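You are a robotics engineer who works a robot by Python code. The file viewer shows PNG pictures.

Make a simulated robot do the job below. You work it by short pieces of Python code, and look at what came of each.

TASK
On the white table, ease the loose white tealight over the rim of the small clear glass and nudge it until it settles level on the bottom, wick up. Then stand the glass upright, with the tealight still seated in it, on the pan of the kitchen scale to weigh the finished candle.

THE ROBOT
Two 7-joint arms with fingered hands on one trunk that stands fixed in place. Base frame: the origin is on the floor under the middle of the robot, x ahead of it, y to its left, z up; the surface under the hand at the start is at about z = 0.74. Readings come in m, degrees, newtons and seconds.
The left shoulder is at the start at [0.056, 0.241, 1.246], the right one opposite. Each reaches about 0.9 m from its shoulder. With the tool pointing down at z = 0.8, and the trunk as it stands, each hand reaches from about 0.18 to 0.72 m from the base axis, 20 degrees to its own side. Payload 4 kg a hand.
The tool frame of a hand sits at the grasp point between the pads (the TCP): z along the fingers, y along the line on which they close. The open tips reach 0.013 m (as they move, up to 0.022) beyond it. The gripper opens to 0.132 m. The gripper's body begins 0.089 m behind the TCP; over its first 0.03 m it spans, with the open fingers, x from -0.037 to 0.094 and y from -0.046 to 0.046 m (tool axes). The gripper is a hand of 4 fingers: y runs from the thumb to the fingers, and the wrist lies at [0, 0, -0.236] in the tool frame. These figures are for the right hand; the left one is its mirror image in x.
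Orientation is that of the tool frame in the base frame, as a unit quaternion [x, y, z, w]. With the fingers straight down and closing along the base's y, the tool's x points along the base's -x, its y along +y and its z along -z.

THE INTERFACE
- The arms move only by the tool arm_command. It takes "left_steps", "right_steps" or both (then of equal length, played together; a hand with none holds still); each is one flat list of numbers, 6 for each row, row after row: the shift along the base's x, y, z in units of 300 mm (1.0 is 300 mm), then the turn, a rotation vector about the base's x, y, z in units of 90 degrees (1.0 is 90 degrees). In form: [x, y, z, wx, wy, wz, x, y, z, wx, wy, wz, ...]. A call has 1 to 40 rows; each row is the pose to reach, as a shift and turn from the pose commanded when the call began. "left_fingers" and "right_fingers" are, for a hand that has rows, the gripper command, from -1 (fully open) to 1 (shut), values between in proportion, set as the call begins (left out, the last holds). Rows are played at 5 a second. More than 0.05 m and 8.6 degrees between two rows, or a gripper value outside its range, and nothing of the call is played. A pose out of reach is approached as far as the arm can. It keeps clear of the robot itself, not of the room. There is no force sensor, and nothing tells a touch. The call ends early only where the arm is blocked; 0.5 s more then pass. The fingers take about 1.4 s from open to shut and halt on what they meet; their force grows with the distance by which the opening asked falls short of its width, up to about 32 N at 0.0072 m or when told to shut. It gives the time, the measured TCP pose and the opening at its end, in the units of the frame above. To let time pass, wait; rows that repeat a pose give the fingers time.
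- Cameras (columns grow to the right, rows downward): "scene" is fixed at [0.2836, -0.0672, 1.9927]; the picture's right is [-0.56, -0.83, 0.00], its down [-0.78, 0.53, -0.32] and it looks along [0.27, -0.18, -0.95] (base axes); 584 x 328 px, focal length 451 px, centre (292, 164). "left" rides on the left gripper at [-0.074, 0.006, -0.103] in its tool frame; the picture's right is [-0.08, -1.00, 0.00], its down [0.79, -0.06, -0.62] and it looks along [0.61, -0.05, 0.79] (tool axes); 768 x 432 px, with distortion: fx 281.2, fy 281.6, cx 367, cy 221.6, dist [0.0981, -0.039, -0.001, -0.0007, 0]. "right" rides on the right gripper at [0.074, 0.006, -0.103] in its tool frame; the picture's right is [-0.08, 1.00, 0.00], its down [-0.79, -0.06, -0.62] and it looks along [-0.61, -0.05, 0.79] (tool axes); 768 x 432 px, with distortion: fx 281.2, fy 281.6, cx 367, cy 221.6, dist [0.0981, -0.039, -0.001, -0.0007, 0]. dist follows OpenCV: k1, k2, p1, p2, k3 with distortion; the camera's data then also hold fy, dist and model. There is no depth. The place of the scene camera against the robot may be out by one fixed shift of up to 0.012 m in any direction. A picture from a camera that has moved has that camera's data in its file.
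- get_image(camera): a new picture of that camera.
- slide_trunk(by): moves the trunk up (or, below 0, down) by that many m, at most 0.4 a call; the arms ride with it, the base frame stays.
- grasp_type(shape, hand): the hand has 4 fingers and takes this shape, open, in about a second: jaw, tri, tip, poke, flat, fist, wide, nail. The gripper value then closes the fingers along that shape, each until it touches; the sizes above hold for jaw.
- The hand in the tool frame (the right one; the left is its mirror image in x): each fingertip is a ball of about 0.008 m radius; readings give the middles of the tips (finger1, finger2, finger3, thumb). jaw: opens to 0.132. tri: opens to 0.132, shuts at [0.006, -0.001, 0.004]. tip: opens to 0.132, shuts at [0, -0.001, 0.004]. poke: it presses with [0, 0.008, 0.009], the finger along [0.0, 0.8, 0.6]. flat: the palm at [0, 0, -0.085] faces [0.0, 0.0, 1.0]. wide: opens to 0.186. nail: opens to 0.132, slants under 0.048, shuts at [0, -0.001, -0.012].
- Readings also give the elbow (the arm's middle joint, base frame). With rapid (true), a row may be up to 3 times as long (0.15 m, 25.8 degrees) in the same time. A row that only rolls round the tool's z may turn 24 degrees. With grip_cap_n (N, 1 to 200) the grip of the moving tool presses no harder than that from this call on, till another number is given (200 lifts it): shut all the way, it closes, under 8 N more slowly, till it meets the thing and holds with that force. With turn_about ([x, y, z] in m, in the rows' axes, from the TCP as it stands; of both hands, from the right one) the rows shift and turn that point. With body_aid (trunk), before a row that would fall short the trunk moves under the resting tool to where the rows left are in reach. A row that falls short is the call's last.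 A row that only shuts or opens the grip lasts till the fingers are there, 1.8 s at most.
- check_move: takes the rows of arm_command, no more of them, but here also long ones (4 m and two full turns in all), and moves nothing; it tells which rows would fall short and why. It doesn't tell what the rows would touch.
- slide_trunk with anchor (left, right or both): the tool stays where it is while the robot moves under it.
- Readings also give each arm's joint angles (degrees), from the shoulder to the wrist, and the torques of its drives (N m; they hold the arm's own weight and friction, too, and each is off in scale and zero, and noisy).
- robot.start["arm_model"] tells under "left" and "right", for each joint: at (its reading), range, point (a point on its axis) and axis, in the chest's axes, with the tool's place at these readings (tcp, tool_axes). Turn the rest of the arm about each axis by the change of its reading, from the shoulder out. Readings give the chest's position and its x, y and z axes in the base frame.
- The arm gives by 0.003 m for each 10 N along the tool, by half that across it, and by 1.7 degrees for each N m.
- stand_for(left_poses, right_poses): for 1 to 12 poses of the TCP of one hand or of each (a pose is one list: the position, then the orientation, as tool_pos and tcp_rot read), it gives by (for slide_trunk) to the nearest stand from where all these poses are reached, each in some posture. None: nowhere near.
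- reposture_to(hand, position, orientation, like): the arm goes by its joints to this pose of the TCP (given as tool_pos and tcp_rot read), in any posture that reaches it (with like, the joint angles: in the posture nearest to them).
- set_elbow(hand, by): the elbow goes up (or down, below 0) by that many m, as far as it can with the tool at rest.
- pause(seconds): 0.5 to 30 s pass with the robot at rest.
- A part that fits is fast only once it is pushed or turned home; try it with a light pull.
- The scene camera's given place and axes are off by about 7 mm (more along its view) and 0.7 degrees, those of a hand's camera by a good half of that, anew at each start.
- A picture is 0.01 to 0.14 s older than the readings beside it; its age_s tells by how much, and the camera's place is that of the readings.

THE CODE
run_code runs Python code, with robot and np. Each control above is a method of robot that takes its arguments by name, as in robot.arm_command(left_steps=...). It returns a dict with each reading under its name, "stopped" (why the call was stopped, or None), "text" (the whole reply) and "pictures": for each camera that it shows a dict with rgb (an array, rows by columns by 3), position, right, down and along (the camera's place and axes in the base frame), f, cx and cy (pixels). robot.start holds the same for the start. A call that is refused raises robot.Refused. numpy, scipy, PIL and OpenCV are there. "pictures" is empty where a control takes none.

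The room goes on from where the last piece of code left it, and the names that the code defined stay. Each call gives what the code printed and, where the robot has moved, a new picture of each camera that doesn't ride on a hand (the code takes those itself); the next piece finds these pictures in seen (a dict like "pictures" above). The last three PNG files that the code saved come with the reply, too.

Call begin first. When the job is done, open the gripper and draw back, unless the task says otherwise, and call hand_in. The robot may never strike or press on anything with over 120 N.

Request:
begin()

```text
The code runs in /workdir/runs/start0.
clock: 0.0
left_tool_pos: [0.5153, 0.0073, 1.0243]
left_tcp_rot: [0.0, 1.0, 0.0, 0.0]
left_finger_gap: 0.1317
left_shape: jaw
left_fingertips: [[-0.0231, 0.074, 0.0052], [-0.0002, 0.0739, 0.0056], [0.0226, 0.0745, 0.0052], [0.0, -0.076, 0.0046]]
left_joint angles: [118.4, 7.5, 55.9, 88.3, 120.9, 64.1, -24.7]
left_joint torques: [19.53, 2.17, 5.42, -3.9, 0.01, -0.09, 0.08]
left_elbow: [0.3706, 0.2613, 1.3876]
right_tool_pos: [0.3458, -0.4017, 1.0695]
right_tcp_rot: [0.0, 1.0, 0.0, 0.0]
right_finger_gap: 0.1318
right_shape: jaw
right_fingertips: [[0.0233, 0.0738, 0.0053], [-0.0003, 0.0743, 0.0049], [-0.0221, 0.0739, 0.0054], [0.0004, -0.0752, 0.0036]]
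right_joint angles: [144.8, -16.7, -47.9, 129.6, -126.8, 48.3, 11.5]
right_joint torques: [11.25, -0.82, -3.54, -4.25, -0.03, 0.06, 0.07]
right_elbow: [0.2706, -0.1619, 1.5008]
trunk travel left (down, up): [-0.258, 0.094]
chest position: [0.037, -0.0011, 1.2457]
chest axes: [[0.9997, 0.0002, -0.0246], [-0.0002, 1.0, 0.0], [0.0246, 0.0, 0.9997]]
at 0 s; pictures: scene
```

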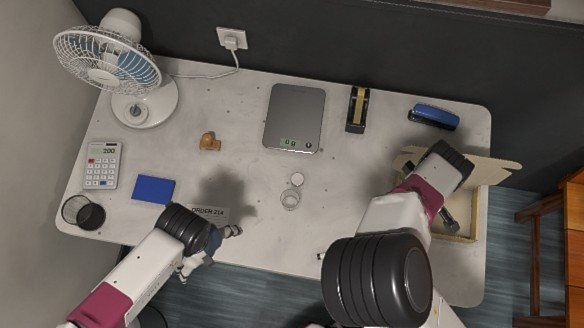

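```python
from PIL import Image
import cv2, json
print(robot.start.keys())
s=robot.start['pictures']['scene']
print({k:v for k,v in s.items() if k!='rgb'})
im=Image.fromarray(s['rgb']); im.crop((230,70,380,230)).resize((900,960),Image.BICUBIC).save('sc.png')
for c in ['left','right']:
    r=robot.get_image(camera=c)
    p=r['pictures'][c]
    print({k:v for k,v in p.items() if k!='rgb'})
    Image.fromarray(p['rgb']).save(c+'.png')
print(robot.start['arm_model'])
```

```text
dict_keys(['stopped', 'text', 'clock', 'left_tool_pos', 'left_tcp_rot', 'left_finger_gap', 'left_shape', 'left_fingertips', 'left_joint angles', 'left_joint torques', 'left_elbow', 'right_tool_pos', 'right_tcp_rot', 'right_finger_gap', 'right_shape', 'right_fingertips', 'right_joint angles', 'right_joint torques', 'right_elbow', 'trunk travel left (down, up)', 'chest position', 'chest axes', 'pictures', 'arm_model'])
{'position': array([ 0.2836, -0.0672,  1.9927]), 'right': array([-0.5602, -0.8284,  0.    ]), 'down': array([-0.7843,  0.5303, -0.3219]), 'along': array([ 0.2667, -0.1803, -0.9468]), 'f': 450.6, 'cx': 292.0, 'cy': 164.0, 'age_s': 0.058}
{'position': array([0.5909, 0.0122, 1.1282]), 'right': array([ 7.780e-02, -9.969e-01, -2.000e-04]), 'down': array([-0.7857, -0.0614,  0.6155]), 'along': array([-0.6137, -0.0478, -0.7881]), 'f': 281.2, 'cx': 367.0, 'cy': 221.6, 'fy': 281.6, 'dist': array([ 0.0981, -0.039 , -0.001 , -0.0007,  0.    ]), 'model': 'radial', 'age_s': 0.039}
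{'position': array([ 0.2718, -0.3966,  1.1736]), 'right': array([0.0787, 0.9969, 0.    ]), 'down': array([ 0.785 , -0.0619,  0.6164]), 'along': array([ 0.6144, -0.0484, -0.7875]), 'f': 281.2, 'cx': 367.0, 'cy': 221.6, 'fy': 281.6, 'dist': array([ 0.0981, -0.039 , -0.001 , -0.0007,  0.    ]), 'model': 'radial', 'age_s': 0.032}
{'left': {'at': [118.37, 7.53, 55.95, 88.32, 120.91, 64.11, -24.68], 'range': [[-66.0, 170.0], [-23.0, 147.0], [-147.0, 147.0], [2.0, 144.0], [-164.0, 164.0], [-115.0, 115.0], [-172.0, 172.0]], 'point': [[0.02, 0.1702, 0.0], [0.02, 0.2412, 0.0], [0.1098, 0.2547, 0.0485], [0.3304, 0.2612, 0.1483], [0.3958, 0.183, 0.1197], [0.4792, 0.007, 0.0277], [0.4806, 0.007, -0.0273]], 'axis': [[0.0, -1.0, 0.0], [-0.4752, 0.0, 0.8799], [-0.8723, -0.1311, -0.4711], [0.3292, 0.5551, -0.7639], [-0.387, 0.8172, 0.4271], [0.9081, 0.4182, 0.0228], [-0.0251, 0.0, 0.9997]], 'slides': [False, False, False, False, False, False, False], 'tcp': [0.4851, 0.007, -0.2086], 'tool_axes': [[-0.9997, -0.0007, -0.0251], [-0.0007, 1.0, 0.0], [0.0251, 0.0, -0.9997]]}, 'right': {'at': [144.77, -16.75, -47.95, 129.62, -126.79, 48.26, 11.5], 'range': [[-66.0, 170.0], [-23.0, 147.0], [-147.0, 147.0], [2.0, 144.0], [-164.0, 164.0], [-115.0, 115.0], [-172.0, 172.0]], 'point': [[0.02, -0.1702, 0.0], [0.02, -0.2412, 0.0], [0.0769, -0.2115, 0.0805], [0.23, -0.164, 0.262], [0.2726, -0.2451, 0.2091], [0.308, -0.4027, 0.0665], [0.3093, -0.4027, 0.0116]], 'axis': [[0.0, -1.0, 0.0], [0.8168, 0.0, -0.5769], [0.5525, 0.2881, 0.7822], [0.4951, 0.6414, -0.586], [0.1643, -0.7314, -0.6618], [0.9798, 0.1988, 0.0235], [0.024, -0.0002, -0.9997]], 'slides': [False, False, False, False, False, False, False], 'tcp': [0.3137, -0.4028, -0.1697], 'tool_axes': [[-0.9997, 0.0006, -0.024], [0.0006, 1.0, -0.0002], [0.024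, -0.0002, -0.9997]]}}
at 0 s; pictures: sc.png, left.png, right.png
```

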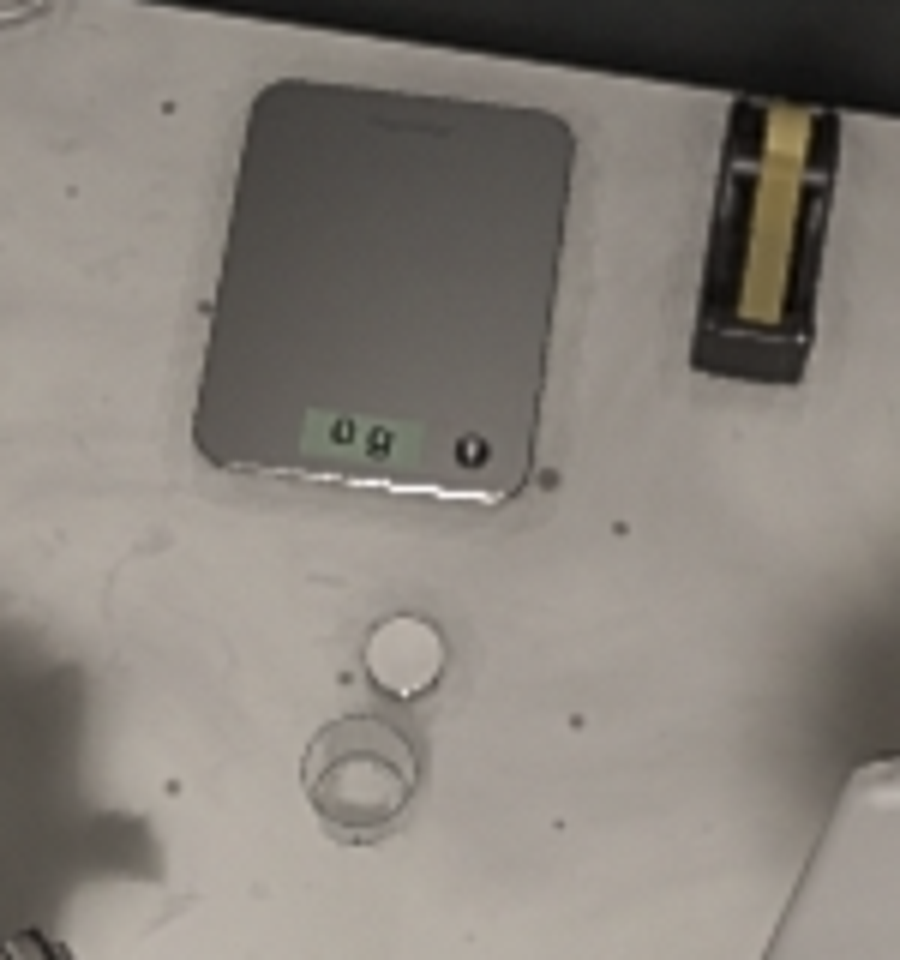

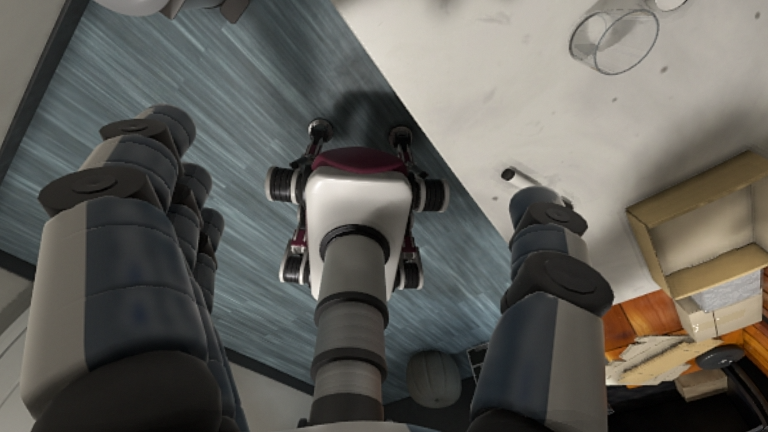

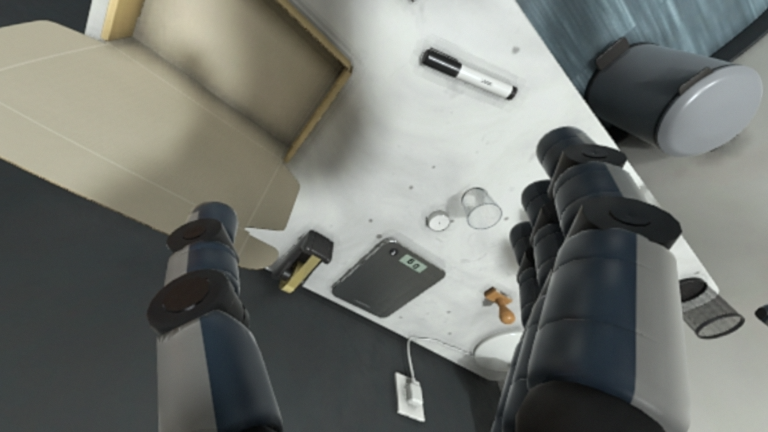

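```python
from scipy.spatial.transform import Rotation as Rot
def ray(p,u,v):
    if 'dist' in p:
        K=np.array([[p['f'],0,p['cx']],[0,p['fy'],p['cy']],[0,0,1]])
        x,y=cv2.undistortPointsIter(np.array([[[u,v]]],float),K,np.array(p['dist']),None,None,(3,100,1e-9))[0,0] if hasattr(cv2,'undistortPointsIter') else cv2.undistortPoints(np.array([[[u,v]]],float),K,np.array(p['dist']))[0,0]
    else:
        x=(u-p['cx'])/p['f']; y=(v-p['cy'])/p['f']
    d=np.array(p['along'])+x*np.array(p['right'])+y*np.array(p['down'])
    return np.array(p['position']),d/np.linalg.norm(d)
def hit(p,u,v,z):
    o,d=ray(p,u,v); return o+d*(z-o[2])/d[2]
def proj(p,P):
    P=np.atleast_2d(P)-p['position']
    x=P@p['right']/(P@p['along']); y=P@p['down']/(P@p['along'])
    if 'dist' in p:
        k1,k2,p1,p2,k3=p['dist']; r2=x*x+y*y; f=1+k1*r2+k2*r2*r2+k3*r2**3
        x,y=x*f+2*p1*x*y+p2*(r2+2*x*x), y*f+p1*(r2+2*y*y)+2*p2*x*y
    return np.stack([p['cx']+p['f']*x,p['cy']+p.get('fy',p['f'])*y],1)
def tri(obs):
    A=np.zeros((3,3));b=np.zeros(3)
    for p,u,v in obs:
        o,d=ray(p,u,v);M=np.eye(3)-np.outer(d,d);A+=M;b+=M@o
    X=np.linalg.solve(A,b)
    return X,[np.round(proj(p,X)[0]-[u,v],1) for p,u,v in obs]
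pl=robot.get_image(camera='left')['pictures']['left']
pr=robot.get_image(camera='right')['pictures']['right']
print('tea',tri([(s,297.3,179.2),(pr,438,221)]))
print('rim',tri([(s,290,198.5),(pr,484,215),(pl,627,41)]))
print('base',tri([(s,289.7,203),(pr,475,200)]))
for n,(u,v) in dict(tea=(297.3,179.2),gb=(289.7,203),s1=(272,83),s2=(326,89),s3=(318,154),s4=(261,147),disp=(290,143),btn=(308.5,145),pen=(320,256)).items():
    print(n,hit(s,u,v,0.75))
Image.fromarray(pr['rgb']).crop((320,160,540,330)).resize((1100,850),Image.BICUBIC).save('a.png')
Image.fromarray(pl['rgb']).crop((540,0,720,100)).resize((1080,600),Image.BICUBIC).save('b.png')
```

```text
tea (array([ 0.58428233, -0.29077996,  0.77748409]), [array([ 0.6, -2.2]), array([ 2.8, -2.5])])
rim (array([ 0.55702854, -0.23319357,  0.80303826]), [array([-3.7, -5. ]), array([-1.9, -2.5]), array([-10.6,  16.7])])
base (array([ 0.54048859, -0.23459811,  0.78050866]), [array([ 0.4, -2.9]), array([ 3.6, -3.8])])
tea [ 0.58680004 -0.2905962   0.75      ]
gb [ 0.54074006 -0.23317215  0.75      ]
s1 [ 0.88829055 -0.40111526  0.75      ]
s2 [ 0.77745809 -0.52780675  0.75      ]
s3 [ 0.61658251 -0.3844268   0.75      ]
s4 [ 0.72878329 -0.25774928  0.75      ]
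disp [ 0.6913505  -0.33571541  0.75      ]
btn [ 0.65546382 -0.37745975  0.75      ]
pen [ 0.37166984 -0.21877984  0.75      ]
at 0 s; pictures: a.png, b.png
```

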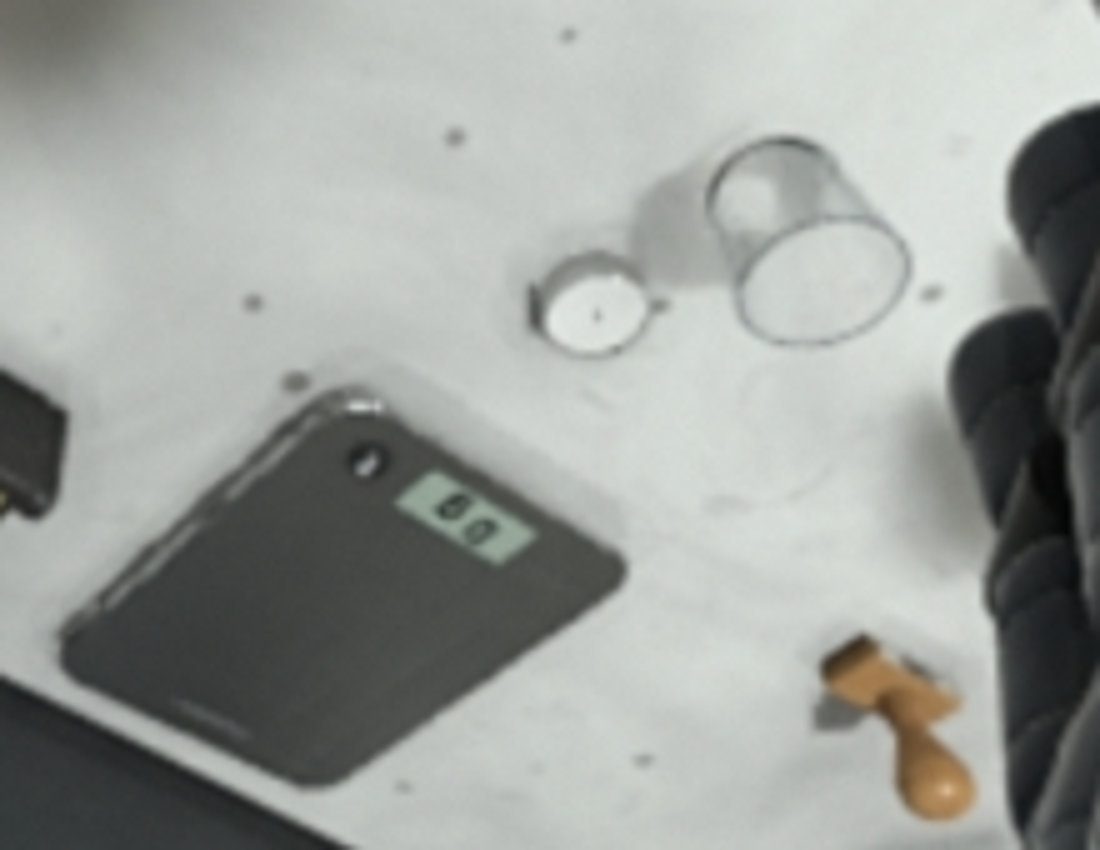

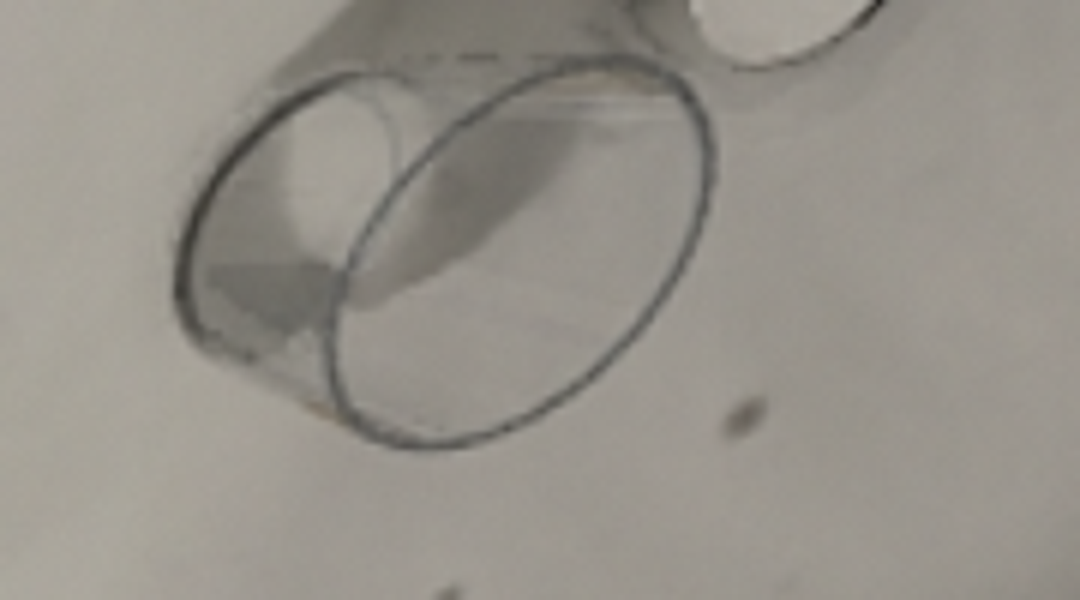

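```python
state={'last':robot.start}
cmd={h:[np.array(robot.start[h+'_tool_pos'],float),Rot.from_quat(robot.start[h+'_tcp_rot'])] for h in ['left','right']}
DOWN=Rot.from_quat([0,1,0,0])
def rows_to(h,wps,step=0.03,astep=6):
    p0,R0=cmd[h]; rows=[]; pp,RR=p0,R0
    for P,R in wps:
        P=np.array(P,float); R=RR if R is None else R
        rv=(R*RR.inv()).as_rotvec()
        n=int(max(1,np.ceil(np.linalg.norm(P-pp)/step-1e-6),np.ceil(np.degrees(np.linalg.norm(rv))/astep-1e-6)))
        for i in range(1,n+1):
            p=pp+(P-pp)*i/n; r=Rot.from_rotvec(rv*i/n)*RR
            rows.append(list((p-p0)/0.3)+list((r*R0.inv()).as_rotvec()/(np.pi/2)))
        pp,RR=P,R
    return rows,pp,RR
def show(r,h):
    print(h,'t',r['clock'],'pos',r[h+'_tool_pos'],'rot',r[h+'_tcp_rot'],'gap',r[h+'_finger_gap'],'stopped',r['stopped'])
def move(h,P,R=None,step=0.03,astep=6,fingers=None,hold=0,quiet=False,**kw):
    rows,pp,RR=rows_to(h,[(P,R)],step,astep)
    rows+= [rows[-1]]*hold
    assert len(rows)<=40,len(rows)
    a={h+'_steps':[float(x) for r in rows for x in r]}
    if fingers is not None:a[h+'_fingers']=float(fingers)
    r=robot.arm_command(**a,**kw); state['last']=r
    mp=np.array(r[h+'_tool_pos']);mR=Rot.from_quat(r[h+'_tcp_rot'])
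    if r['stopped'] or np.linalg.norm(mp-pp)>0.006:
        print('!!',r['text']); cmd[h]=[mp,mR]
    else: cmd[h]=[pp,RR]
    if not quiet: show(r,h)
    return r
def check(h,wps):
    rows,_,_=rows_to(h,wps,0.05,8)
    r=robot.check_move(**{h+'_steps':[float(x) for r in rows for x in r]}); print(r['text']); return r
pics={}
def snap(name,c='right'):
    p=robot.get_image(camera=c)['pictures'][c]; pics[name]=p
    Image.fromarray(p['rgb']).save(name+'.png'); return p
def crop(p,u,v,w,h,sc,name):
    Image.fromarray(p['rgb']).crop((int(u-w/2),int(v-h/2),int(u-w/2)+w,int(v-h/2)+h)).resize((w*sc,h*sc),Image.BICUBIC).save(name+'.png'); print('crop origin',int(u-w/2),int(v-h/2),'scale',sc)
def yaw(d): return Rot.from_euler('z',d,degrees=True)
for z in [0.80,0.83]:
  for R in [DOWN, Rot.from_euler('y',-20,degrees=True)*DOWN]:
    print(robot.stand_for(right_poses=[[0.75,-0.39,z]+list(R.as_quat())])['text'])
check('right',[([0.50,-0.29,0.95],DOWN)])
r=move('right',[0.50,-0.29,0.95],DOWN)
print(r['text'])
p=snap('v1')
```

```text
by: -0.2
by: -0.2
by: -0.2
by: -0.2
every row is in reach
right fingertips at the last pose, as now bent (base frame): [[0.477, -0.217, 0.944], [0.5, -0.217, 0.944], [0.523, -0.217, 0.944], [0.5, -0.366, 0.945]]
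right t 2.1 pos [0.4987, -0.2907, 0.9489] rot [0.0, 1.0, 0.0, -0.001] gap 0.1318 stopped None
clock: 2.1
left_tool_pos: [0.515, 0.007, 1.0246]
left_tcp_rot: [0.0, 1.0, 0.0, 0.001]
left_finger_gap: 0.1317
left_shape: jaw
left_fingertips: [[-0.0231, 0.074, 0.0052], [-0.0002, 0.0739, 0.0056], [0.0226, 0.0745, 0.0052], [0.0, -0.076, 0.0046]]
left_joint angles: [118.3, 7.5, 55.9, 88.3, 120.9, 64.0, -24.7]
left_joint torques: [19.44, 2.27, 4.91, -3.91, 0.03, -0.05, 0.09]
left_elbow: [0.3698, 0.2604, 1.3862]
right_tool_pos: [0.4987, -0.2907, 0.9489]
right_tcp_rot: [0.0, 1.0, 0.0, -0.001]
right_finger_gap: 0.1318
right_shape: jaw
right_fingertips: [[0.0233, 0.0738, 0.0053], [-0.0003, 0.0743, 0.0049], [-0.0221, 0.0739, 0.0054], [0.0004, -0.0752, 0.0036]]
right_joint angles: [128.7, -15.8, -22.8, 105.1, -130.5, 37.1, 44.6]
right_joint torques: [16.13, 1.01, -2.66, -3.98, 0.07, -0.01, 0.04]
right_elbow: [0.339, -0.1587, 1.4271]
right joints allow a turn about the tool's z of: [0.0, -240.0]
trunk travel left (down, up): [-0.258, 0.094]
chest position: [0.0357, -0.0002, 1.2464]
chest axes: [[0.9997, 0.0, -0.0237], [0.0, 1.0, 0.0004], [0.0237, -0.0004, 0.9997]]
at 2 s; pictures: scene, v1.png
```

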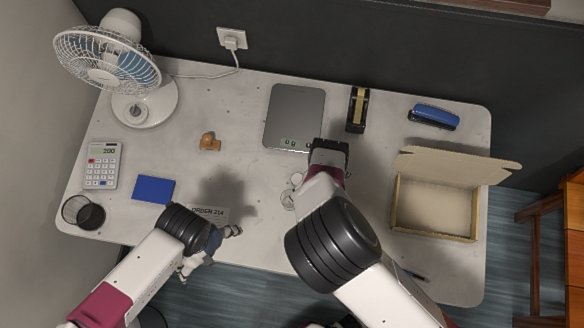

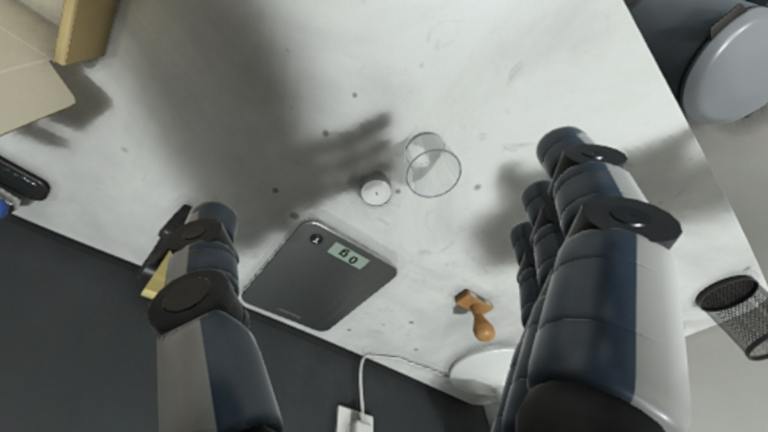

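```python
move('right',[0.52,-0.27,0.87],DOWN); p=snap('v2')
move('right',[0.60,-0.27,0.87],DOWN); p=snap('v3')
move('right',[0.46,-0.27,0.85],DOWN); p=snap('v4')
```

```text
right t 3.3 pos [0.5196, -0.2698, 0.8707] rot [0.0, 1.0, -0.001, -0.001] gap 0.1318 stopped None
right t 4.3 pos [0.5989, -0.2707, 0.8695] rot [0.0, 1.0, 0.0, -0.002] gap 0.1318 stopped None
right t 5.8 pos [0.4594, -0.27, 0.8483] rot [0.0, 1.0, 0.0, 0.001] gap 0.1318 stopped None
at 6 s; pictures: scene, v2.png, v3.png, v4.png
```

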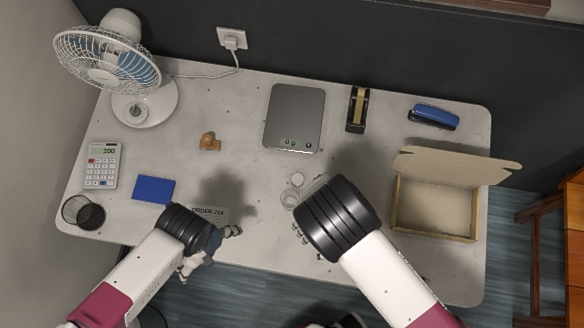

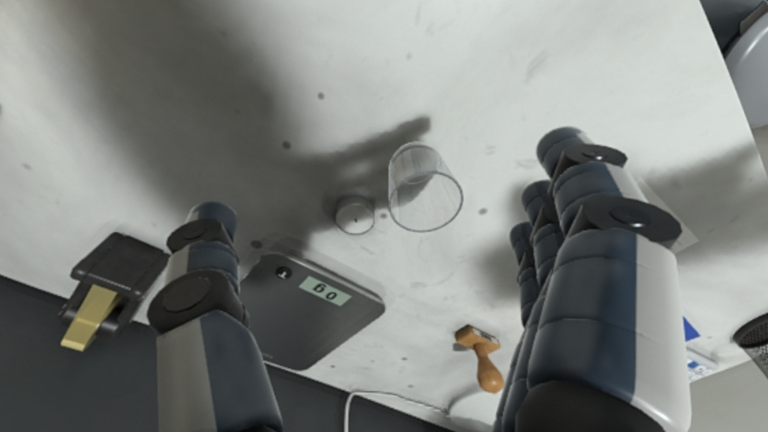

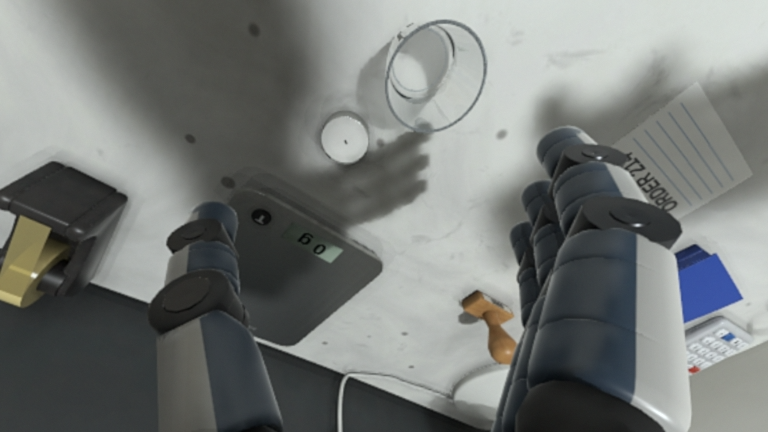

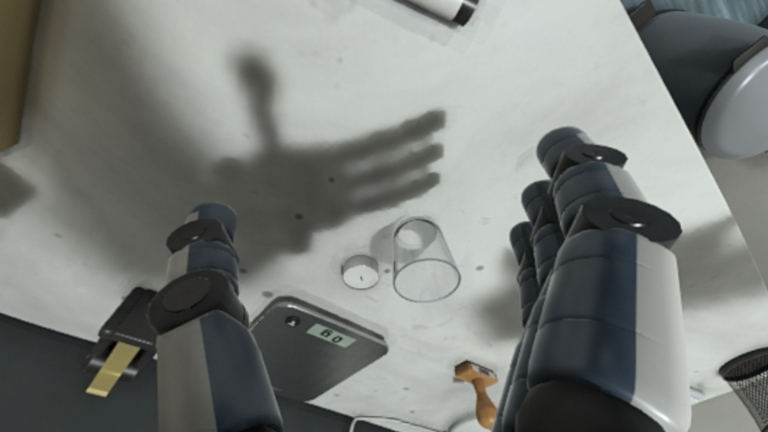

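```python
crop(pics['v2'],400,190,180,130,6,'a')
crop(pics['v3'],405,95,200,170,5,'b')
crop(pics['v4'],400,260,180,130,6,'c')
```

```text
crop origin 310 125 scale 6
crop origin 305 10 scale 5
crop origin 310 195 scale 6
at 6 s; pictures: a.png, b.png, c.png
```

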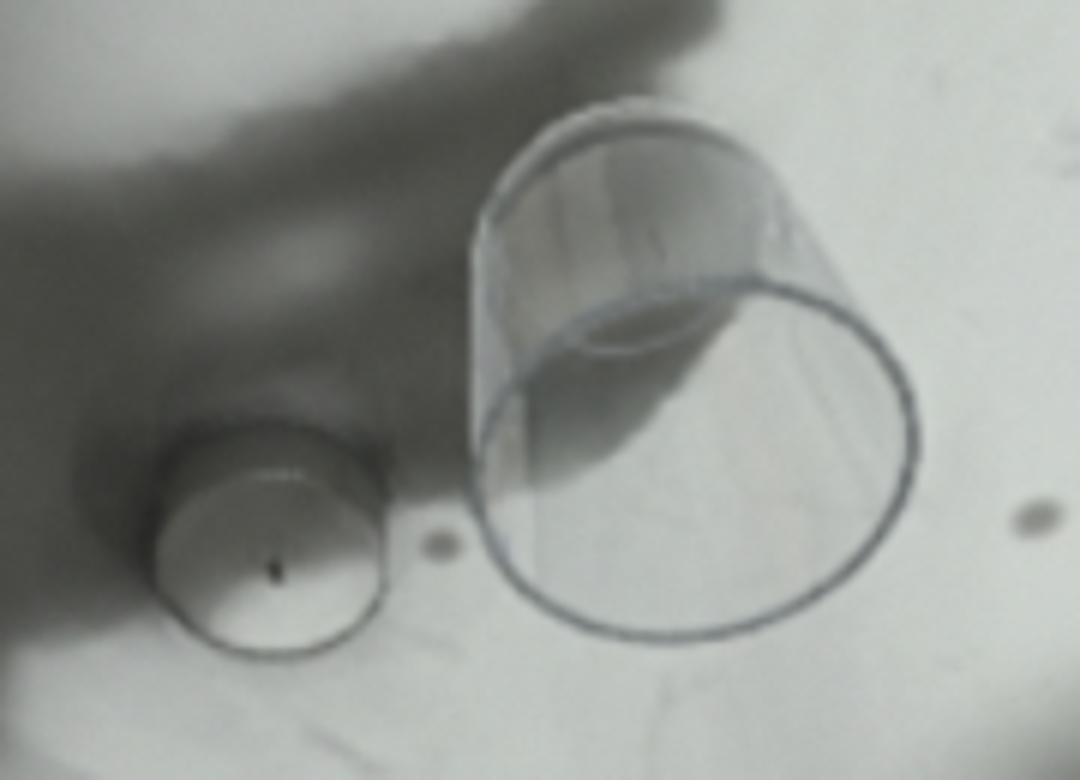

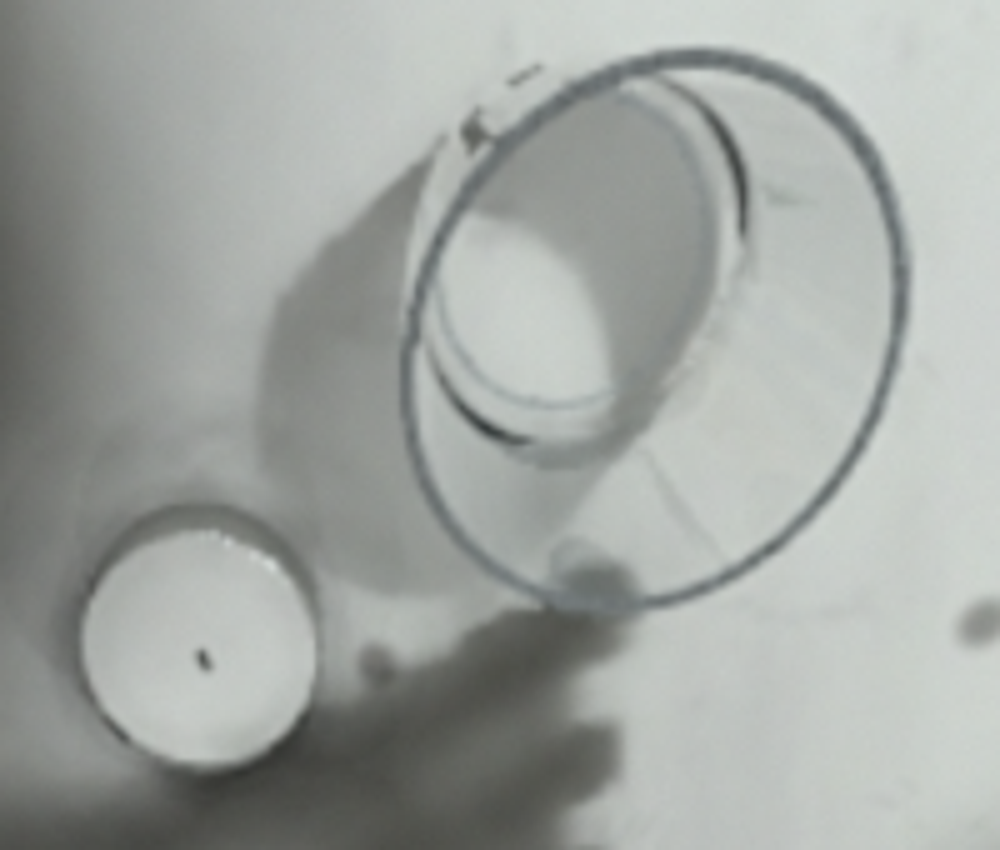

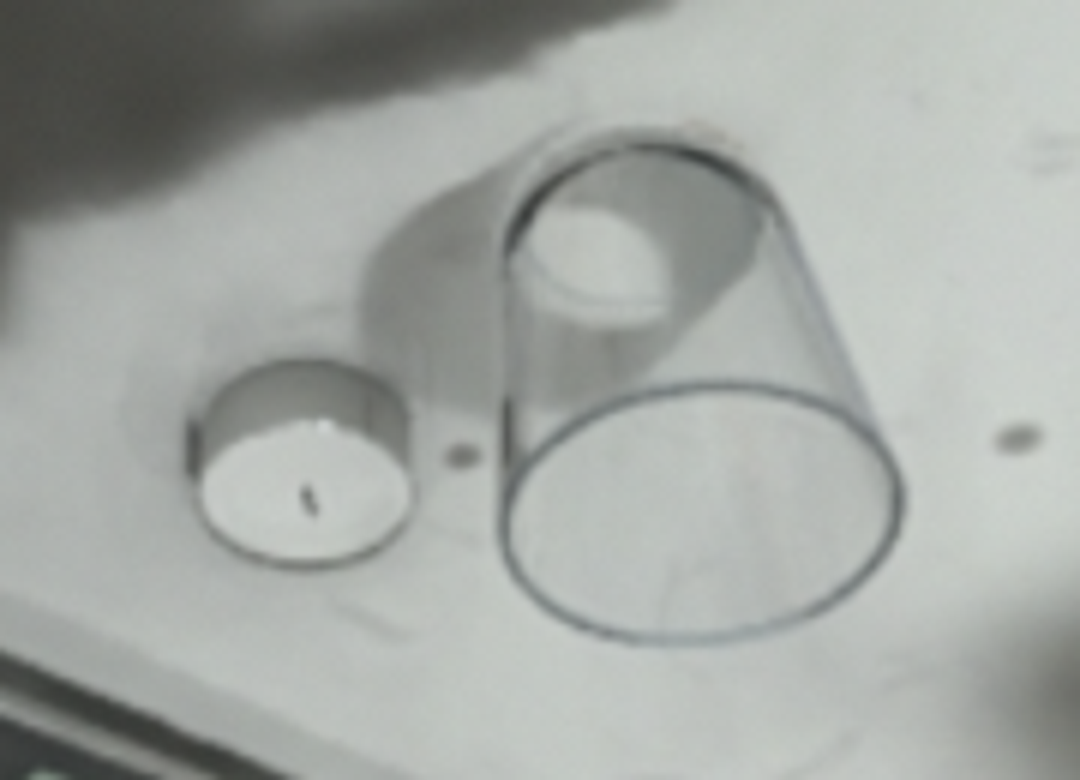

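```python
from scipy.optimize import least_squares
def cp(o,sc,pts): return [(o[0]+x/sc-0.5,o[1]+y/sc-0.5) for x,y in pts]
O={'v2':((310,125),6),'v3':((305,10),5),'v4':((310,195),6)}
def C(n,pts): return cp(*O[n],pts)
def fitc(data,x0,fixz=None,P=None):
    P=P or pics
    def res(x):
        z=x[2] if fixz is None else fixz
        return np.array([np.linalg.norm(hit(P[n],u,v,z)[:2]-x[:2])-x[3] for n,pts in data.items() for u,v in pts])*1000
    o=least_squares(res,x0,x_scale=0.001); return np.round(o.x,4),np.round(np.sqrt(np.mean(o.fun**2)),2)
rim={'v2':C('v2',[(915,440),(880,345),(760,284),(660,295),(540,360),(478,470),(520,580),(670,638),(800,608),(885,530)]),
'v3':C('v3',[(700,57),(820,105),(902,280),(870,440),(770,555),(630,605),(500,575),(425,480),(407,380),(440,240),(560,105)]),
'v4':C('v4',[(720,385),(850,420),(902,500),(850,590),(690,643),(560,608),(505,525),(560,430)])}
tt={'v2':C('v2',[(153,565),(275,659),(385,570),(275,472),(195,635),(355,628)]),'v3':C('v3',[(80,645),(205,772),(318,650),(200,528),(115,735),(285,735),(285,565)]),'v4':C('v4',[(198,495),(305,568),(413,495),(310,422)])}
print('rim',fitc(rim,[.54,-.23,.8,.027]))
print('tea',fitc(tt,[.58,-.29,.76,.019]))
for pts in [[(440,546),(376,665),(462,456)],[(1037,517),(982,622),(1018,438)],[(273,565),(202,655),(306,490)],[(279,582),(209,668),(315,513)]]:
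    print(tri([(pics[n],*C(n,[q])[0]) for n,q in zip(['v2','v3','v4'],pts)]))
gb={'v2':C('v2',[(640,98),(540,135),(490,200),(740,140)]),'v4':C('v4',[(650,130),(560,160),(740,165)])}
print('gb',fitc(gb,[.54,-.23,.74,.025],fixz=0.742))
tb={'v4':C('v4',[(305,360),(225,385),(385,385)]),'v2':C('v2',[(270,422)]),'v3':C('v3',[(205,505)])}
print('tb',fitc(tb,[.58,-.29,.74,.019]))
```

```text
rim (array([ 0.566 , -0.2305,  0.8042,  0.0261]), np.float64(0.79))
tea (array([ 0.6126, -0.2892,  0.7567,  0.0191]), np.float64(0.75))
(array([ 0.62282475, -0.26088634,  0.73987042]), [array([-0.7, -0.2]), array([1.4, 0. ]), array([-0.5,  0.1])])
(array([ 0.62448295, -0.16024973,  0.74001365]), [array([-1. , -0.2]), array([1.7, 0.1]), array([-0.3, -0.1])])
(array([ 0.61301873, -0.28873749,  0.75487066]), [array([-0.8, -0.4]), array([1.5, 0.1]), array([-0.4,  0.3])])
(array([ 0.61306776, -0.28733247,  0.75988353]), [array([-0.6, -0.2]), array([ 1.5, -0. ]), array([-0.7,  0.2])])
gb (array([-202.3307,  -10.6477,   -0.2039,  203.149 ]), np.float64(4.36))
tb (array([-260.265 ,   19.6464,    0.7478,  261.617 ]), np.float64(2.29))
at 6 s; pictures: none, as the robot has not moved
```

```python
G=np.array([0.566,-0.2305]);T=np.array([0.6126,-0.2892])
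for n,pts in gb.items(): print(n,[round(np.linalg.norm(hit(pics[n],u,v,0.741)[:2]-G),4) for u,v in pts])
for z in [0.742,0.746,0.75]:
  print(z,[round(np.linalg.norm(hit(pics['v3'],u,v,z)[:2]-G),4) for u,v in C('v3',[(560,407),(470,370),(440,300),(715,230),(690,130),(630,92)])],
  [round(np.linalg.norm(hit(pics['v3'],u,v,z)[:2]-G),4) for u,v in C('v3',[(510,440),(445,385),(745,200),(700,105)])])
for a in [-50,-25,45,90,128]:
    print(a); check('right',[([0.59,-0.27,0.88],DOWN),([0.59,-0.27,0.88],yaw(a)*DOWN)])
```

```text
v2 [np.float64(0.0214), np.float64(0.0209), np.float64(0.021), np.float64(0.0216)]
v4 [np.float64(0.018), np.float64(0.0175), np.float64(0.0193)]
0.742 [np.float64(0.0185), np.float64(0.0197), np.float64(0.02), np.float64(0.0188), np.float64(0.0198), np.float64(0.0196)] [np.float64(0.0242), np.float64(0.0237), np.float64(0.023), np.float64(0.0224)]
0.746 [np.float64(0.0176), np.float64(0.0195), np.float64(0.0202), np.float64(0.0179), np.float64(0.0195), np.float64(0.0198)] [np.float64(0.0234), np.float64(0.0234), np.float64(0.0222), np.float64(0.0221)]
0.75 [np.float64(0.0167), np.float64(0.0192), np.float64(0.0204), np.float64(0.0172), np.float64(0.0193), np.float64(0.0199)] [np.float64(0.0227), np.float64(0.0232), np.float64(0.0214), np.float64(0.0219)]
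-50
every row is in reach
right fingertips at the last pose, as now bent (base frame): [[0.632, -0.206, 0.874], [0.647, -0.224, 0.874], [0.661, -0.241, 0.874], [0.533, -0.319, 0.875]]
-25
every row is in reach
right fingertips at the last pose, as now bent (base frame): [[0.6, -0.194, 0.874], [0.621, -0.204, 0.874], [0.642, -0.214, 0.874], [0.558, -0.339, 0.875]]
45
every row is in reach
right fingertips at the last pose, as now bent (base frame): [[0.521, -0.235, 0.874], [0.538, -0.219, 0.874], [0.554, -0.202, 0.874], [0.643, -0.324, 0.875]]
90
every row is in reach
right fingertips at the last pose, as now bent (base frame): [[0.516, -0.294, 0.874], [0.516, -0.271, 0.874], [0.516, -0.248, 0.874], [0.665, -0.271, 0.875]]
128
every row is in reach
right fingertips at the last pose, as now bent (base frame): [[0.546, -0.335, 0.874], [0.532, -0.317, 0.874], [0.518, -0.298, 0.874], [0.649, -0.225, 0.875]]
at 6 s; pictures: scene
```

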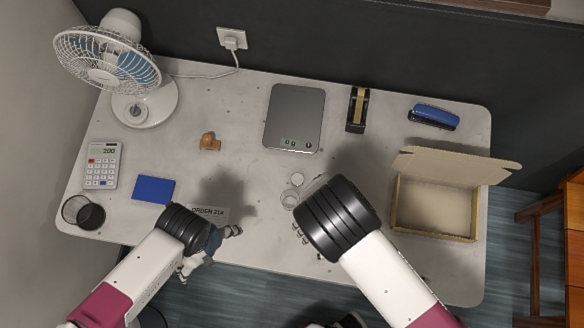

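```python
poses={}
def snap2(n,c='right'):
    r=robot.get_image(camera=c); p=r['pictures'][c]; pics[n]=p; Image.fromarray(p['rgb']).save(n+'.png'); return p
move('right',[0.58,-0.27,0.87],yaw(110)*DOWN,hold=2); snap2('v5')
move('right',[0.58,-0.27,0.87],yaw(50)*DOWN,hold=2); snap2('v6')
move('right',[0.58,-0.25,0.87],yaw(-51.5)*DOWN,hold=2); snap2('v7')
print(state['last']['text'])
```

```text
right t 10.1 pos [0.5801, -0.2708, 0.8685] rot [0.819, -0.574, 0.0, 0.0] gap 0.1318 stopped None
right t 12.6 pos [0.5798, -0.2704, 0.8682] rot [-0.423, 0.906, 0.0, 0.001] gap 0.1318 stopped None
right t 16.8 pos [0.5792, -0.2518, 0.8706] rot [0.435, 0.9, 0.0, 0.0] gap 0.1318 stopped None
clock: 16.8
left_tool_pos: [0.515, 0.0074, 1.0247]
left_tcp_rot: [-0.001, 1.0, 0.0, 0.001]
left_finger_gap: 0.1317
left_shape: jaw
left_fingertips: [[-0.0231, 0.074, 0.0052], [-0.0002, 0.0739, 0.0056], [0.0226, 0.0745, 0.0052], [0.0, -0.076, 0.0046]]
left_joint angles: [119.5, 7.9, 56.5, 88.7, 121.3, 64.9, -24.6]
left_joint torques: [19.01, 2.04, 5.01, -3.84, -0.05, -0.13, 0.09]
left_elbow: [0.3712, 0.2612, 1.3821]
right_tool_pos: [0.5792, -0.2518, 0.8706]
right_tcp_rot: [0.435, 0.9, 0.0, 0.0]
right_finger_gap: 0.1318
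right_shape: jaw
right_fingertips: [[0.0233, 0.0738, 0.0053], [-0.0003, 0.0743, 0.0049], [-0.0221, 0.0739, 0.0054], [0.0004, -0.0752, 0.0036]]
right_joint angles: [113.5, -15.9, -22.3, 82.1, -136.3, 40.2, 111.5]
right_joint torques: [18.35, 1.24, -2.79, -4.39, 0.03, -0.07, 0.03]
right_elbow: [0.3798, -0.1589, 1.3333]
right joints allow a turn about the tool's z of: [0.0, -300.0]
trunk travel left (down, up): [-0.253, 0.098]
chest position: [0.038, 0.0001, 1.2369]
chest axes: [[0.9995, 0.0, -0.0311], [0.0, 1.0, -0.0001], [0.0311, 0.0001, 0.9995]]
at 17 s; pictures: scene, v5.png, v6.png, v7.png
```

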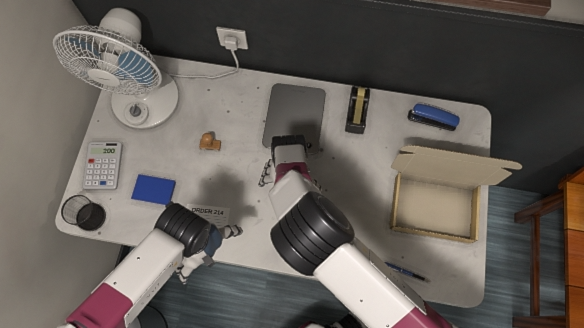

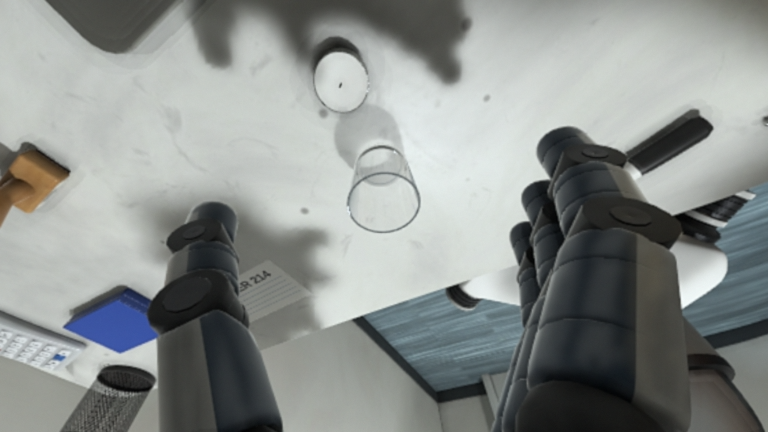

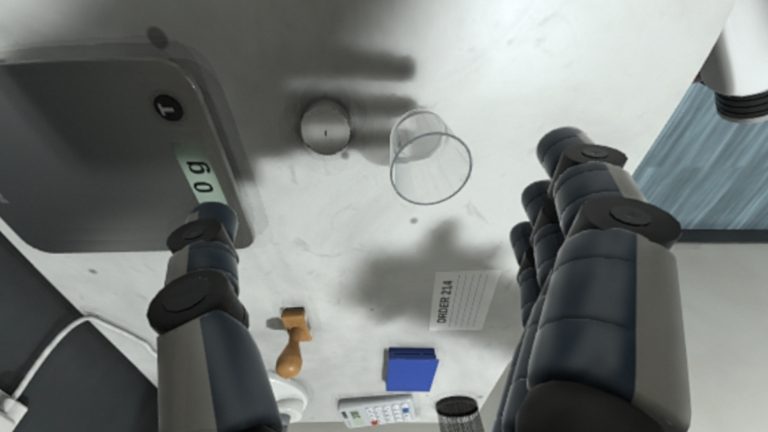

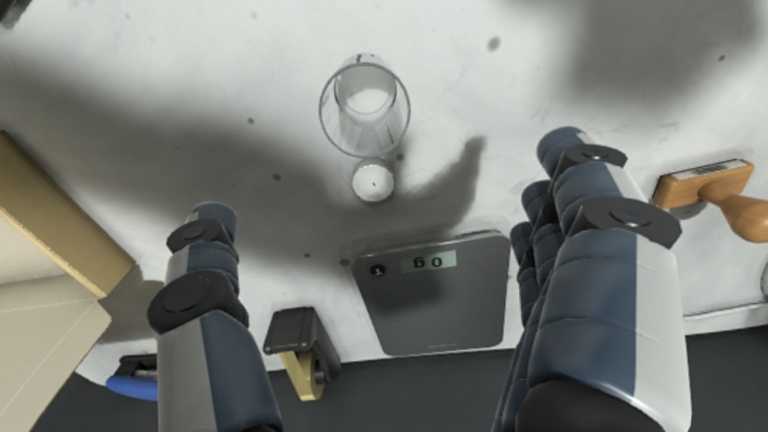

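```python
from scipy import ndimage as ndi
def blob(p,u,v,rad=4):
    g=p['rgb'].astype(float).mean(2)
    bg=ndi.median_filter(g[max(0,int(v)-20):int(v)+21,max(0,int(u)-20):int(u)+21],15)
    v0=max(0,int(v)-20);u0=max(0,int(u)-20)
    d=ndi.gaussian_filter(1-g[v0:int(v)+21,u0:int(u)+21]/bg,0.7)
    yy,xx=np.mgrid[:d.shape[0],:d.shape[1]]
    m=(xx+u0-u)**2+(yy+v0-v)**2<=rad**2
    i=np.argmax(d*m); y,x=np.unravel_index(i,d.shape)
    lab,_=ndi.label(d>d[y,x]*0.5); w=(lab==lab[y,x])*(d-d[y,x]*0.5)
    return (w*xx).sum()/w.sum()+u0,(w*yy).sum()/w.sum()+v0,d[y,x],int((w>0).sum())
spots={'A':{'v2':(383,216),'v3':(380,143),'v4':(387,271),'v5':(323,113),'v6':(345,155),'v7':(399,157)},
'B':{'v1':(477,187),'v2':(483,211),'v3':(501,134),'v4':(480,268),'v5':(305,211),'v6':(414,220),'v7':(494,44)},
'C':{'v1':(325,133),'v2':(287,145),'v3':(254,30),'v4':(299,216),'v5':(467,23),'v7':(277,177)},
'D':{'v1':(354,95),'v2':(321,96),'v4':(332,180),'v5':(487,98),'v7':(251,121)},
'E':{'v1':(294,215),'v2':(257,244),'v3':(228,182),'v4':(267,294),'v6':(157,37),'v7':(345,262)},
'F':{'v1':(275,190),'v3':(190,139),'v7':(307,255)}}
obs={}
for k,d in spots.items():
    obs[k]={}
    for n,(u,v) in d.items():
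        b=blob(pics[n],u,v); print(k,n,np.round(b,2))
        if np.hypot(b[0]-u,b[1]-v)<2.5: obs[k][n]=b[:2]
def corr(p,x):
    A=np.stack([p['right'],p['down'],p['along']],1)
    U,_,Vt=np.linalg.svd(A);A=U@Vt
    B=A@Rot.from_rotvec(x[3:6]).as_matrix()
    q=dict(p);q['position']=p['position']+A@x[:3];q['right'],q['down'],q['along']=B.T
    return q
keys=list(obs)
X0=np.concatenate([np.zeros(6),[0.74]]+[tri([(pics[n],*uv) for n,uv in obs[k].items()])[0][:2] for k in keys])
def res(x):
    out=[]
    for i,k in enumerate(keys):
        P=[x[7+2*i],x[8+2*i],x[6]]
        for n,uv in obs[k].items(): out+=list(proj(corr(pics[n],x),P)[0]-uv)
    return np.array(out+list(x[:3]/0.003*0.5)+list(x[3:6]/0.006*0.5))
print('before',np.sqrt(np.mean(res(X0)**2)))
o=least_squares(res,X0,x_scale=0.001,loss='soft_l1'); print(np.round(o.x,4),np.sqrt(np.mean(o.fun**2)))
print(np.round(o.fun,1))
XR=o.x[:6].copy()
PC={n:corr(p,XR) for n,p in pics.items()}
print('rim',fitc(rim,[.54,-.23,.8,.027],P=PC))
print('tea',fitc(tt,[.58,-.29,.76,.019],P=PC))
```

```text
A v2 [3.8314e+02 2.1566e+02 2.8000e-01 1.8000e+01]
A v3 [3.7980e+02 1.4233e+02 2.1000e-01 3.5000e+01]
A v4 [3.8652e+02 2.7072e+02 2.7000e-01 1.4000e+01]
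A v5 [3.2257e+02 1.1311e+02 2.2000e-01 5.4000e+01]
A v6 [3.4464e+02 1.5570e+02 2.5000e-01 2.9000e+01]
A v7 [3.9945e+02 1.5664e+02 3.0000e-01 3.7000e+01]
B v1 [4.7703e+02 1.8668e+02 2.7000e-01 2.1000e+01]
B v2 [4.8253e+02 2.1095e+02 3.0000e-01 3.2000e+01]
B v3 [5.0129e+02 1.3410e+02 2.7000e-01 6.3000e+01]
B v4 [4.7941e+02 2.6766e+02 2.9000e-01 2.2000e+01]
B v5 [3.0421e+02 2.1052e+02 2.8000e-01 3.2000e+01]
B v6 [4.1344e+02 2.2030e+02 2.9000e-01 2.7000e+01]
B v7 [4.9334e+02 4.3560e+01 1.9000e-01 1.2400e+02]
C v1 [3.2508e+02 1.3273e+02 2.7000e-01 2.1000e+01]
C v2 [286.03 144.65   0.29  39.  ]
C v3 [2.5357e+02 2.9560e+01 2.5000e-01 1.0300e+02]
C v4 [298.46 216.19   0.34  28.  ]
C v5 [4.6587e+02 2.3850e+01 1.6000e-01 8.2000e+01]
C v7 [276.35 176.8    0.34  33.  ]
D v1 [3.5426e+02 9.4610e+01 2.8000e-01 1.5000e+01]
D v2 [3.2054e+02 9.5540e+01 3.0000e-01 2.7000e+01]
D v4 [3.3113e+02 1.7953e+02 3.2000e-01 1.7000e+01]
D v5 [4.8632e+02 9.7860e+01 2.2000e-01 2.8000e+01]
D v7 [250.48 120.34   0.3   23.  ]
E v1 [2.9384e+02 2.1535e+02 2.4000e-01 3.3000e+01]
E v2 [256.04 243.86   0.36  65.  ]
E v3 [227.41 181.86   0.28 117.  ]
E v4 [267.13 293.88   0.32  42.  ]
E v6 [1.5724e+02 3.7640e+01 7.0000e-02 3.2800e+02]
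E v7 [343.71 261.95   0.35  48.  ]
F v1 [274.94 189.95   0.35  22.  ]
F v3 [189.86 138.3    0.33  62.  ]
F v7 [306.72 255.04   0.33  19.  ]
before 2.740752644783616
[-1.700e-03 -1.500e-03 -7.000e-04  4.000e-04 -8.500e-03  9.000e-03
  7.412e-01  6.195e-01 -2.648e-01  6.226e-01 -1.651e-01  5.366e-01
 -3.440e-01  5.002e-01 -3.066e-01  6.462e-01 -4.075e-01  6.043e-01
 -4.215e-01] 0.5172952661950783
[-0.9 -0.5  0.2 -0.7  0.3  0.2  0.1  0.5 -0.7 -0.1  0.8  0.5 -0.1 -0.2
 -1.3 -0.4  0.1 -0.7  0.   0.2  0.1  0.9 -0.5  0.4  0.4  0.2  0.1 -0.1
 -1.  -0.2  0.1 -0.6 -0.1  0.3 -0.2  0.3  1.   0.8  0.1 -0.5 -1.  -0.6
  0.1 -0.  -0.4  0.4  0.8  0.5  0.4 -0.4 -0.9 -0.4  0.3 -0.5 -0.1  0.3
  0.   0.   1.1  0.7  0.1 -0.3 -0.  -0.4  0.6  0.9 -0.3 -0.3 -0.1  0.
 -0.7  0.7]
rim (array([ 0.5647, -0.2336,  0.8037,  0.0261]), np.float64(0.56))
tea (array([ 0.6103, -0.2928,  0.7564,  0.0192]), np.float64(0.46))
at 17 s; pictures: none, as the robot has not moved
```

```python
def circ(c,z,r,n=72):
    a=np.linspace(0,2*np.pi,n,endpoint=False); return np.stack([c[0]+r*np.cos(a),c[1]+r*np.sin(a),np.full(n,z)],1)
def overlay(p,curves,ctr,w,h,sc):
    u,v=proj(p,ctr)[0]; u0,v0=int(u-w/2),int(v-h/2)
    im=np.array(Image.fromarray(p['rgb']).crop((u0,v0,u0+w,v0+h)).resize((w*sc,h*sc),Image.BICUBIC))
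    for cv in curves:
        for q in proj(p,cv): cv2.circle(im,(int((q[0]-u0+.5)*sc),int((q[1]-v0+.5)*sc)),1,(255,0,0),-1)
    return im
G=np.array([0.5647,-0.2336]);T=np.array([0.6103,-0.2928])
cur=[circ(G,0.8037,0.0261,36),circ(T,0.7564,0.0192,24),circ(G,0.741,0.0225,24)]
Image.fromarray(np.hstack([overlay(PC[n],cur,[*(G*0.6+T*0.4),0.775],190,220,3) for n in ['v5','v6','v7']])).save('a.png')
r=robot.grasp_type(shape='tip',hand='right'); print(r['right_fingertips'],r['right_finger_gap'])
r=move('right',cmd['right'][0],None,fingers=0.2,hold=4); print(r['right_fingertips'])
snap2('v8')
```

```text
[[0.0231, 0.1002, -0.0099], [-0.0003, 0.0743, 0.0049], [-0.0225, 0.0995, -0.0099], [0.0, -0.0759, 0.0038]] 0.1319
right t 20.5 pos [0.5795, -0.2519, 0.8701] rot [0.435, 0.901, 0.0, -0.001] gap 0.0519 stopped None
[[0.0224, 0.1037, -0.0115], [0.0004, 0.0339, 0.005], [-0.0229, 0.1029, -0.0114], [-0.0004, -0.0359, 0.0038]]
at 21 s; pictures: scene, a.png, v8.png
```

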